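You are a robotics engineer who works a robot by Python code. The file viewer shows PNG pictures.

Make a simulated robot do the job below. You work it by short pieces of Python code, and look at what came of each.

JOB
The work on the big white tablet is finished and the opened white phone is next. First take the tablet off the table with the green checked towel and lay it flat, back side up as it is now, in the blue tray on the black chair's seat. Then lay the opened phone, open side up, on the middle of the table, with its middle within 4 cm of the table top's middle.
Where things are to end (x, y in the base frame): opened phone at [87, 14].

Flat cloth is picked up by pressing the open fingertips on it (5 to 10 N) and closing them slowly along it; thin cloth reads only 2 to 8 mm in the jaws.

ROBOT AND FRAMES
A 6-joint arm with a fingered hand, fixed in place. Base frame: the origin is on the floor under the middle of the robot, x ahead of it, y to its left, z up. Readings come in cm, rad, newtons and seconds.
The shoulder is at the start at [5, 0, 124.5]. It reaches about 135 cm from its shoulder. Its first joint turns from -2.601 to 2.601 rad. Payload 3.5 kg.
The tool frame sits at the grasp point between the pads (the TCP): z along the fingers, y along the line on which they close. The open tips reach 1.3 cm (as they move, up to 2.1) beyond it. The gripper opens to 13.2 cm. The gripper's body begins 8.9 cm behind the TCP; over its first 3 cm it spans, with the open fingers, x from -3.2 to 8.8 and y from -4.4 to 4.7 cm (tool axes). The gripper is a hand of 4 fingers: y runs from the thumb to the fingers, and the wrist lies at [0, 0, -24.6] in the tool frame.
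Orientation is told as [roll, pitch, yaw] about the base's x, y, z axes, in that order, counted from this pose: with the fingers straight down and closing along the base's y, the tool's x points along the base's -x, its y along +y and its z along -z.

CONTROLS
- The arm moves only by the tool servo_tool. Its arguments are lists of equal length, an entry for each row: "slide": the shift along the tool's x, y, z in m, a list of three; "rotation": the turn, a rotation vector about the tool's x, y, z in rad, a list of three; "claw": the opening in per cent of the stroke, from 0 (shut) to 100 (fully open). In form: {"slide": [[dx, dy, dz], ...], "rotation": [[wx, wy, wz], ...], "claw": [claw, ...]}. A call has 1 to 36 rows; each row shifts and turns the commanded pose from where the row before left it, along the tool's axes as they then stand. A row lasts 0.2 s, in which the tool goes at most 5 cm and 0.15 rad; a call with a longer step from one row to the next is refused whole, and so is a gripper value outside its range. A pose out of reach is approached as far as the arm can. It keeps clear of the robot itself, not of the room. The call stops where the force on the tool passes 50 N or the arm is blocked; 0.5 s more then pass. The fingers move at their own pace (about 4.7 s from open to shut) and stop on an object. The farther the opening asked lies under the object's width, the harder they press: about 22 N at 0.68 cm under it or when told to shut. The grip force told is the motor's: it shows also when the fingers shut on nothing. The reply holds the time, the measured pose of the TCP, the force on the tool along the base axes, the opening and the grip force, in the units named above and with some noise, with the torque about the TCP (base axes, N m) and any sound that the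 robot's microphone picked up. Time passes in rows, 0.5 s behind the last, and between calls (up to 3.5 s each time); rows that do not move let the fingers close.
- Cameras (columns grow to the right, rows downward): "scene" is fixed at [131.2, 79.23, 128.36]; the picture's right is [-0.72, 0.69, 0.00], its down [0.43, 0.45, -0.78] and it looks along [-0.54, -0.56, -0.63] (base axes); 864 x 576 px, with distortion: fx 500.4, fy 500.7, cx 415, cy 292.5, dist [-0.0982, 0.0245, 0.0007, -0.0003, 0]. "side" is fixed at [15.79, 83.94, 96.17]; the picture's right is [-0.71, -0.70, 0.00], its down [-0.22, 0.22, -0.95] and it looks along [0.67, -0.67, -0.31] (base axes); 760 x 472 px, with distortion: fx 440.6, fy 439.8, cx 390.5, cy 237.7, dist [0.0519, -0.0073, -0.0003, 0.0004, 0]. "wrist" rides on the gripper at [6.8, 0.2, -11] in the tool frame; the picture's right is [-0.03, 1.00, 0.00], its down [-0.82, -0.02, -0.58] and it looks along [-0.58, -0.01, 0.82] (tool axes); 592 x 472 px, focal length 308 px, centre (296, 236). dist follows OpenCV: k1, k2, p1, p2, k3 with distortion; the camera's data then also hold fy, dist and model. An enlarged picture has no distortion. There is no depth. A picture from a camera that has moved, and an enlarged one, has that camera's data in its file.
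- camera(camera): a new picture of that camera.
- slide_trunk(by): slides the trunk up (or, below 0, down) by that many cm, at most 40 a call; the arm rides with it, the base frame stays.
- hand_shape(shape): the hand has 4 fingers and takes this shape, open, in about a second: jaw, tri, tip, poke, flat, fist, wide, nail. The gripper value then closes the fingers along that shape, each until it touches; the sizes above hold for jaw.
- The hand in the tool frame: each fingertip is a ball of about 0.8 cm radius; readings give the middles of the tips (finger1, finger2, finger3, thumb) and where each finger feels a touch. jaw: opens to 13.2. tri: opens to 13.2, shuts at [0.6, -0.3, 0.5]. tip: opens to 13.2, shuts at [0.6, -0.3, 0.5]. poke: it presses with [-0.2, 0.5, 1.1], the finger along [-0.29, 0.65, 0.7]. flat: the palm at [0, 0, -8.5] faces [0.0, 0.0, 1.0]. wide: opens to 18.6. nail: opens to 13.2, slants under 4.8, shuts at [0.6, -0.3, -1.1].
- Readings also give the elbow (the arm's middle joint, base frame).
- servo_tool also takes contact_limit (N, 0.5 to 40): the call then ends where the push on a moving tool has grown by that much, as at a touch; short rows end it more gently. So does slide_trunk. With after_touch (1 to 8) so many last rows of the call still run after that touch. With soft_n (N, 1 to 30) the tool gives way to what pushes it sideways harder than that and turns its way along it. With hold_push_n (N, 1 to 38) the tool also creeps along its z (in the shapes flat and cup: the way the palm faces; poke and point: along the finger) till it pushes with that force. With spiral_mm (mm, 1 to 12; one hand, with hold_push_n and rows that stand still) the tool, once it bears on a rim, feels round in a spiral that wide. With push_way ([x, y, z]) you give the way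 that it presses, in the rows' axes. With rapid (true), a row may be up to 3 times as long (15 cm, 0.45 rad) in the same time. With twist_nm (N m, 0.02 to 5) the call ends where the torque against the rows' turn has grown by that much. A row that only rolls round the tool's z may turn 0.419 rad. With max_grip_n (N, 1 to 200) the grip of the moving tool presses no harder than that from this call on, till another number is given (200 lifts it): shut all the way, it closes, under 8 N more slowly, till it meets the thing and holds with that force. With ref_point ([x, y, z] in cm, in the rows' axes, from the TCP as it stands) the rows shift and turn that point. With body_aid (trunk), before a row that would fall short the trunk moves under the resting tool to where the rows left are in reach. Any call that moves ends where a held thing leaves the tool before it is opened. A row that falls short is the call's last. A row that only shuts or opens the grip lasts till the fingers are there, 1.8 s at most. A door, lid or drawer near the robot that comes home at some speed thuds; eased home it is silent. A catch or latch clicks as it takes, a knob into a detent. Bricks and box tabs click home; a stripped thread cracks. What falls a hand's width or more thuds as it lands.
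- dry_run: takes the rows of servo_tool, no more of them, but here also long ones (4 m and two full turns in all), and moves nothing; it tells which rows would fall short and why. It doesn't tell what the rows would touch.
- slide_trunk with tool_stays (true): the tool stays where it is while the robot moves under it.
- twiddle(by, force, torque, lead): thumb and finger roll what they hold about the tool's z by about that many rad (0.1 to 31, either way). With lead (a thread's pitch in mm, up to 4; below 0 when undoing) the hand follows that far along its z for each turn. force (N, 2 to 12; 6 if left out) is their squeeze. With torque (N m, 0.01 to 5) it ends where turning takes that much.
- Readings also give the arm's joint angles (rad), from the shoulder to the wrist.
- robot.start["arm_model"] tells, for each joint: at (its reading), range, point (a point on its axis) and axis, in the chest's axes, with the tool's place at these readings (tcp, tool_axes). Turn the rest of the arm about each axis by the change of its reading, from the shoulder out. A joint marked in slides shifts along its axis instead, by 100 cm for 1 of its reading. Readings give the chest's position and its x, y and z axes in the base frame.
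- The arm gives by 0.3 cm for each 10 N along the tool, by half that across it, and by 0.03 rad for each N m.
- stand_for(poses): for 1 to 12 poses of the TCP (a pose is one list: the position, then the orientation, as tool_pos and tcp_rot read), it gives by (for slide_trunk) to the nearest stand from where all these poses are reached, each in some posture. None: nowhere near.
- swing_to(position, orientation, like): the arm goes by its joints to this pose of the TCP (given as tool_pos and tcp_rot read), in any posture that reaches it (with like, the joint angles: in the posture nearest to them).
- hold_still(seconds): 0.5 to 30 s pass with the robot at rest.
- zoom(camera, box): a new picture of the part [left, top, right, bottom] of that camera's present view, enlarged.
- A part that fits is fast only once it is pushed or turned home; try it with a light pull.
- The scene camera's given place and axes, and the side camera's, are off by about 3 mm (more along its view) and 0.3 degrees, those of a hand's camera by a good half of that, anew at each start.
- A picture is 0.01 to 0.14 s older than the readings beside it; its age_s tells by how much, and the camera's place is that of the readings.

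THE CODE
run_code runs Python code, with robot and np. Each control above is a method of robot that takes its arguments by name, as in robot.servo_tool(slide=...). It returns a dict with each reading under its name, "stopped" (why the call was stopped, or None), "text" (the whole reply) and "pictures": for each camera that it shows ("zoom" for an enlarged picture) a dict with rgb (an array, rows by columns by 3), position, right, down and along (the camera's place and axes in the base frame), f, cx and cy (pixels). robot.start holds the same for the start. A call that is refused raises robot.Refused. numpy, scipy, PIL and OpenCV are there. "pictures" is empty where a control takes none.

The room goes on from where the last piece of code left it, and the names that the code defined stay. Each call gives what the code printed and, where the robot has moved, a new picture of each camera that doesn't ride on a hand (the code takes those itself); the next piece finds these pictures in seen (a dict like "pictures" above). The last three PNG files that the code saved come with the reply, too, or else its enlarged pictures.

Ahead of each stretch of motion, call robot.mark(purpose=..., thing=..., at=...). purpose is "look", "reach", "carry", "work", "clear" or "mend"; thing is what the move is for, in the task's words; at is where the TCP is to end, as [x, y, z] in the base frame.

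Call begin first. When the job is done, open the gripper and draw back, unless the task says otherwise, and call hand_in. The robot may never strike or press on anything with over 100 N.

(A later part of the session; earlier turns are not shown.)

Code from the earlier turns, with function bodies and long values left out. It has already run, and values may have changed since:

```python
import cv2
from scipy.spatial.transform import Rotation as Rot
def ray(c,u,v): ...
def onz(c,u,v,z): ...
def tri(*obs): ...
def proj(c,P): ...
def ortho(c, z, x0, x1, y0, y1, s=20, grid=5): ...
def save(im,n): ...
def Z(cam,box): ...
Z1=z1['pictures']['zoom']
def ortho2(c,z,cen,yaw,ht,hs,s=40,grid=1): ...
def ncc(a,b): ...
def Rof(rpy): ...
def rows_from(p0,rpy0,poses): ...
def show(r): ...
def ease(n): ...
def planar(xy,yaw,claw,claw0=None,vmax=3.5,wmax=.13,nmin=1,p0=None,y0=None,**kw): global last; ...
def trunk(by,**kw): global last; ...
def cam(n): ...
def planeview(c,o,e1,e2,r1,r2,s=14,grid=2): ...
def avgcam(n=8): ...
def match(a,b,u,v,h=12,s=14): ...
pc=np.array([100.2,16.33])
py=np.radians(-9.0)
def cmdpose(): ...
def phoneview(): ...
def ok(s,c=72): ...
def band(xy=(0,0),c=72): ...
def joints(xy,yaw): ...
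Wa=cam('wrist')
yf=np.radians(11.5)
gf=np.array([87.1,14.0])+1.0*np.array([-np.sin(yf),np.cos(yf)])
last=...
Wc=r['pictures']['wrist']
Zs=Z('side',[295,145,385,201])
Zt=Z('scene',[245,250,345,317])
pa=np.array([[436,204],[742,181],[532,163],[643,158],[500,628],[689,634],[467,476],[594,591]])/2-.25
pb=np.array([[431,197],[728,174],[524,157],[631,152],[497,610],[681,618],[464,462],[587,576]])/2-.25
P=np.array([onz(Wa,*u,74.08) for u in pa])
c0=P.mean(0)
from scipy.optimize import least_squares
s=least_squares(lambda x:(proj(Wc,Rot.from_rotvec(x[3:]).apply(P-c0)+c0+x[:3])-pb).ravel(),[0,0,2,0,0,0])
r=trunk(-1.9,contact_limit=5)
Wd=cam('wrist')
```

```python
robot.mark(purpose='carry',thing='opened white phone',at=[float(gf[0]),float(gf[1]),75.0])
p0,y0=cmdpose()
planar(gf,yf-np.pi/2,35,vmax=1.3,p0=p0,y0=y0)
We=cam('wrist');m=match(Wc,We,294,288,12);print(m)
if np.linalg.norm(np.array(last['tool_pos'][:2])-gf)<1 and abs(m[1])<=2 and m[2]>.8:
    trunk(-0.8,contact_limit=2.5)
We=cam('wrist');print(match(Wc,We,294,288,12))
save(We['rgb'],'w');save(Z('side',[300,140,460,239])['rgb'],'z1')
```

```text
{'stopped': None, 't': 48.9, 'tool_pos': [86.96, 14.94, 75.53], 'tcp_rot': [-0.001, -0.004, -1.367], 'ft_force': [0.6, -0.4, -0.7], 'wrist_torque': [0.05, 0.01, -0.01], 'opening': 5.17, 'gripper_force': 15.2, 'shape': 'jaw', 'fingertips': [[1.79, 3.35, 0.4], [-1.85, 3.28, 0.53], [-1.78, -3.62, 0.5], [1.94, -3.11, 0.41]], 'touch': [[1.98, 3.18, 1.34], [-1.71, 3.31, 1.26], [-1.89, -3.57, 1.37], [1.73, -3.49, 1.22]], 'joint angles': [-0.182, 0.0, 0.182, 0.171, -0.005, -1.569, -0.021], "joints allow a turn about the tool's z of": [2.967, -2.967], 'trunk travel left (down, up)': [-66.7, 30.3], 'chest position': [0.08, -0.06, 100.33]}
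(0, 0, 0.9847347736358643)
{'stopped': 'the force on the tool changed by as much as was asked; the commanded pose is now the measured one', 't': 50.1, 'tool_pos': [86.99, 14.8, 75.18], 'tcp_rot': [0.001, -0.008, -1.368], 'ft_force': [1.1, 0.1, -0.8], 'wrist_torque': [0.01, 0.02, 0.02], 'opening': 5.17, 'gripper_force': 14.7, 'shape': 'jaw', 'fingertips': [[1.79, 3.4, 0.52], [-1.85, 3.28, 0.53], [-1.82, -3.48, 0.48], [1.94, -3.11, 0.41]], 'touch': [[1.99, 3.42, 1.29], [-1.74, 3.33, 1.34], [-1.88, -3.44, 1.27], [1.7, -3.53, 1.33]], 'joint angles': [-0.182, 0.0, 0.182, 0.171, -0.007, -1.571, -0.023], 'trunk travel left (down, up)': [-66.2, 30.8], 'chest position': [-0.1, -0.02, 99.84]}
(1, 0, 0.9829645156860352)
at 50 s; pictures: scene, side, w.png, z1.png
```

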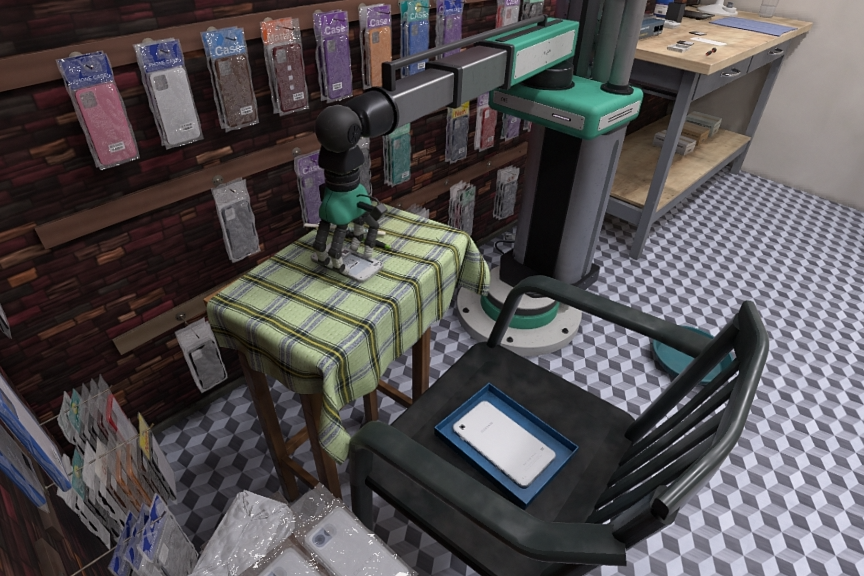

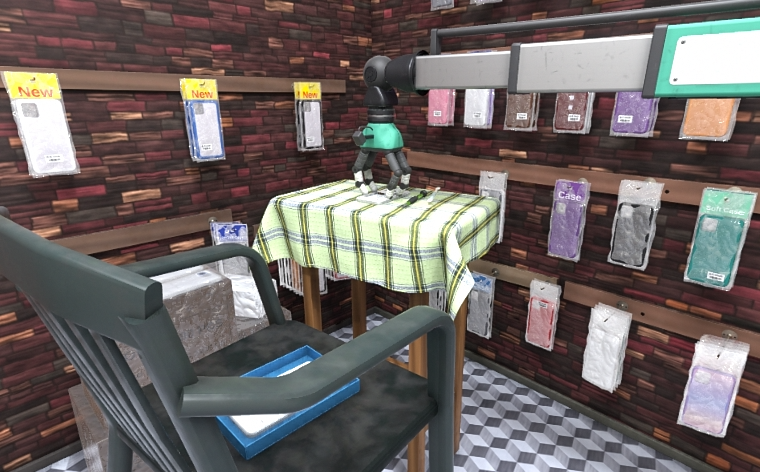

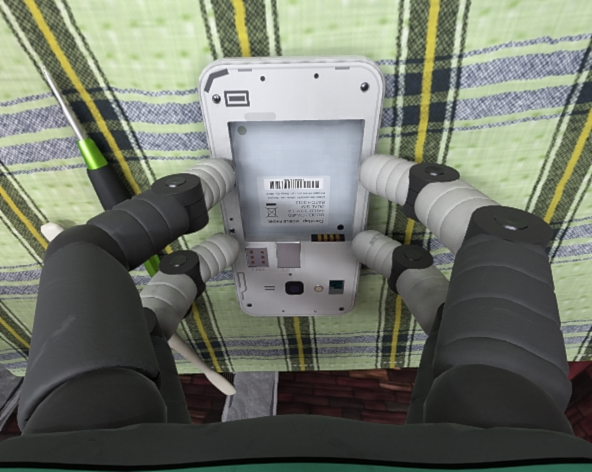

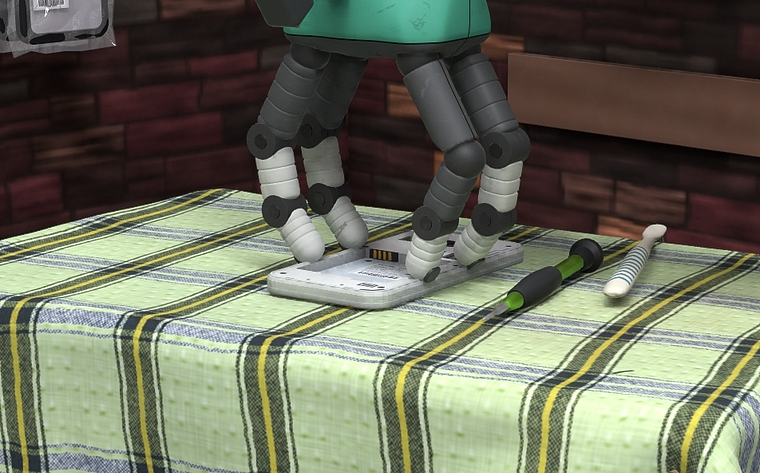

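```python
robot.mark(purpose='clear',thing='opened white phone',at=[87.0,14.9,93.0])
last=robot.servo_tool(slide=[[0,0,0]]*2,rotation=[[0,0,0]]*2,claw=[64]*2);show(last)
assert last['opening']>7.8
trunk(18)
Wf=cam('wrist');Zg=Z('scene',[240,190,456,334])
save(np.hstack([ortho(Z1,74.1,68,106,-5,32,19),ortho(Zg,74.1,68,106,-5,32,19)]),'o1')
save(ortho2(Wf,74.05,[87,14],yf,10,10,36),'o2')
save(Z('scene',[400,360,616,520])['rgb'],'z2')
```

```text
{'stopped': None, 't': 51.3, 'tool_pos': [87.01, 14.82, 75.06], 'tcp_rot': [0.002, -0.005, -1.367], 'ft_force': [-0.2, -0.1, 0.7], 'mean force': [0.12, -0.26, -0.4], 'wrist_torque': [-0.02, 0.01, 0.03], 'opening': 8.55, 'gripper_force': 0.1, 'shape': 'jaw', 'fingertips': [[1.77, 5.0, 0.48], [-1.84, 5.09, 0.59], [-1.84, -5.11, 0.48], [1.87, -5.04, 0.53]], 'joint angles': [-0.182, 0.0, 0.182, 0.171, -0.005, -1.569, -0.023], "joints allow a turn about the tool's z of": [2.967, -2.967], 'trunk travel left (down, up)': [-66.2, 30.8], 'chest position': [-0.05, 0.0, 99.61]}
{'stopped': None, 't': 53.8, 'tool_pos': [86.95, 14.94, 92.98], 'tcp_rot': [0.0, -0.005, -1.367], 'ft_force': [1.0, 0.0, 0.1], 'wrist_torque': [-0.01, -0.01, 0.04], 'opening': 8.56, 'gripper_force': 0.1, 'shape': 'jaw', 'fingertips': [[1.77, 5.0, 0.48], [-1.84, 5.09, 0.59], [-1.84, -5.11, 0.48], [1.87, -5.04, 0.53]], 'joint angles': [-0.182, 0.0, 0.182, 0.171, -0.005, -1.569, -0.023], 'trunk travel left (down, up)': [-84.2, 12.8], 'chest position': [-0.05, -0.12, 117.68]}
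at 54 s; pictures: scene, side, o1.png, o2.png, z2.png
```

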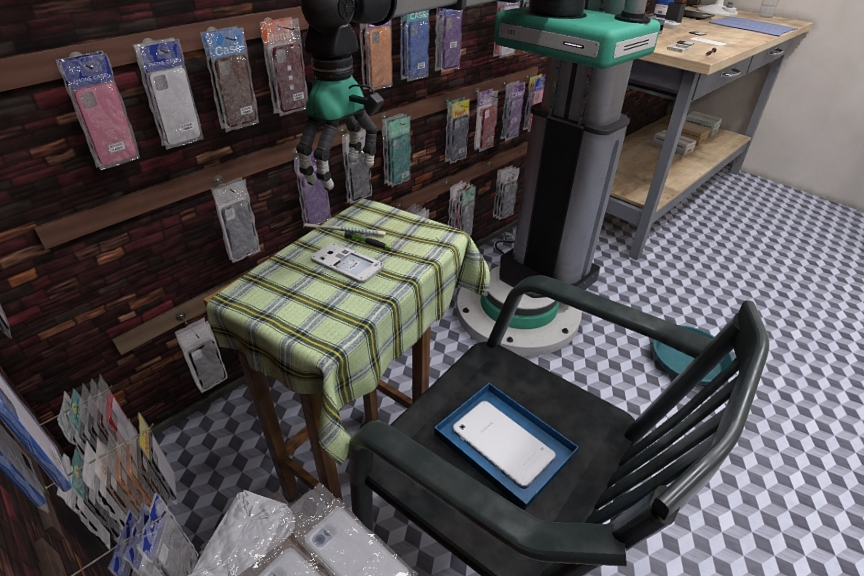

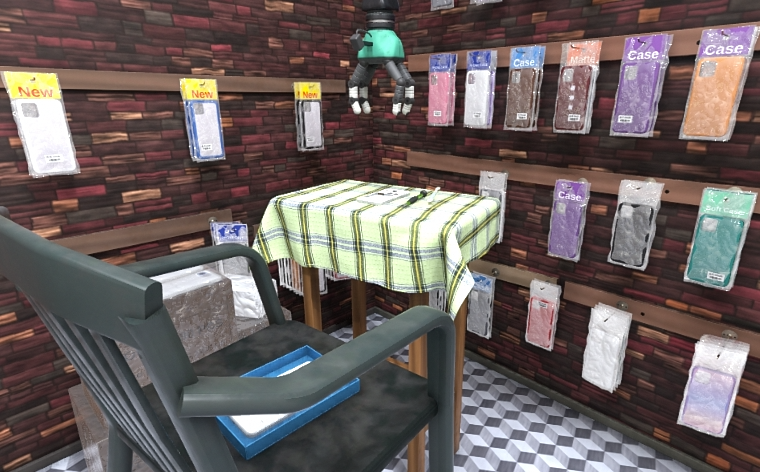

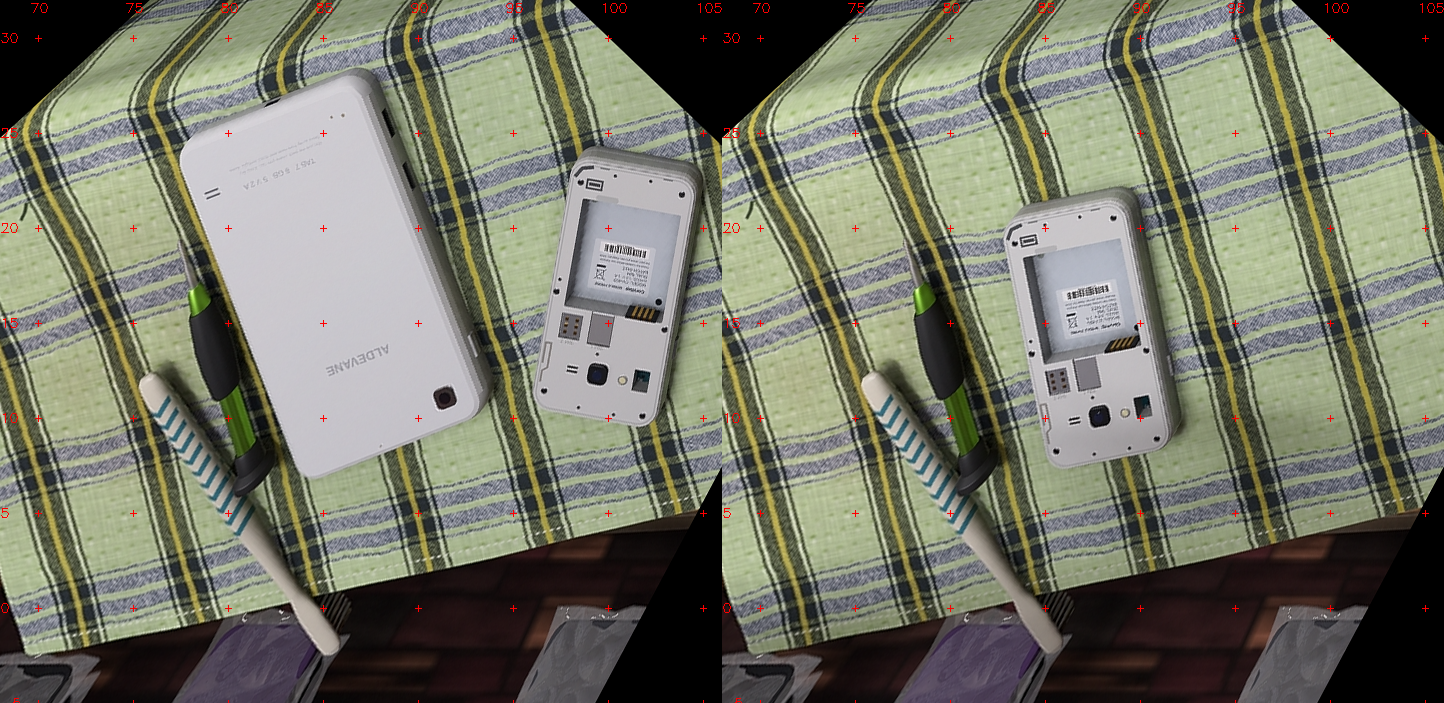

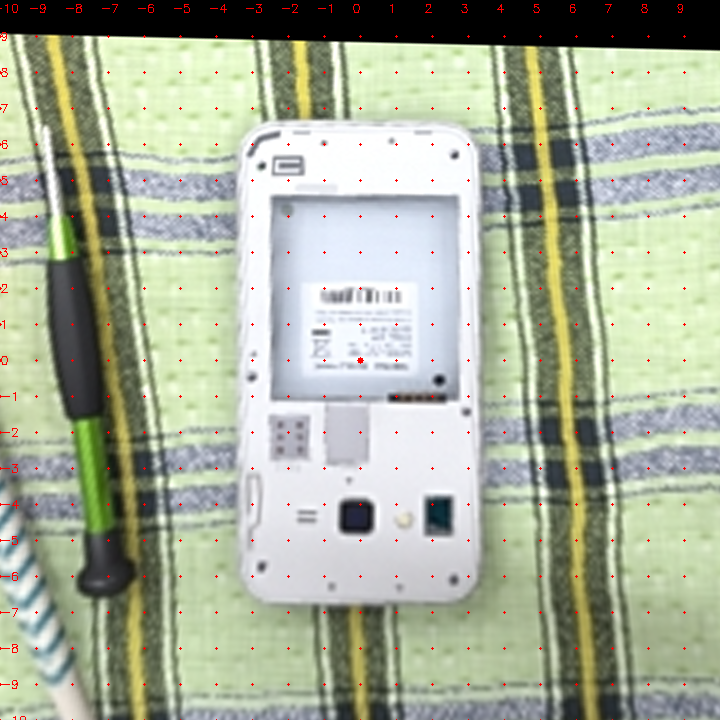

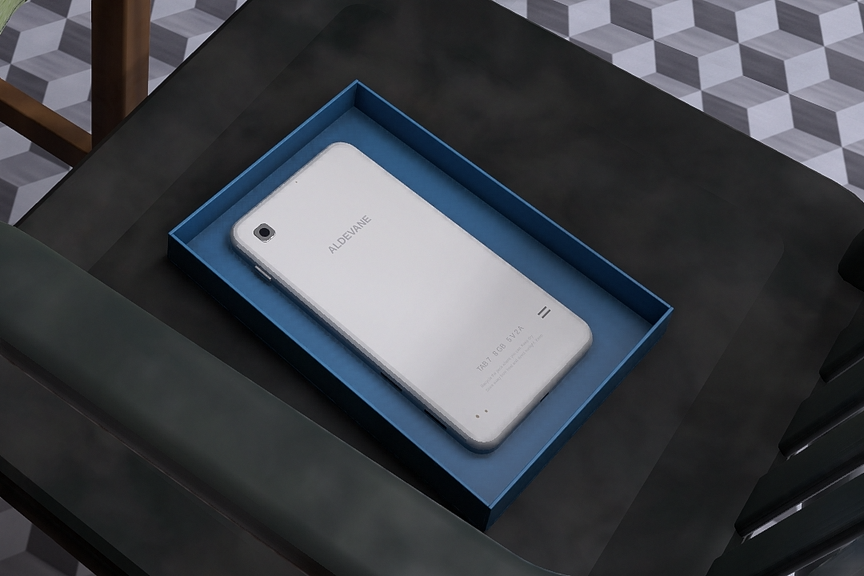

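Request:
hand_in()

```text
Handed in.
```

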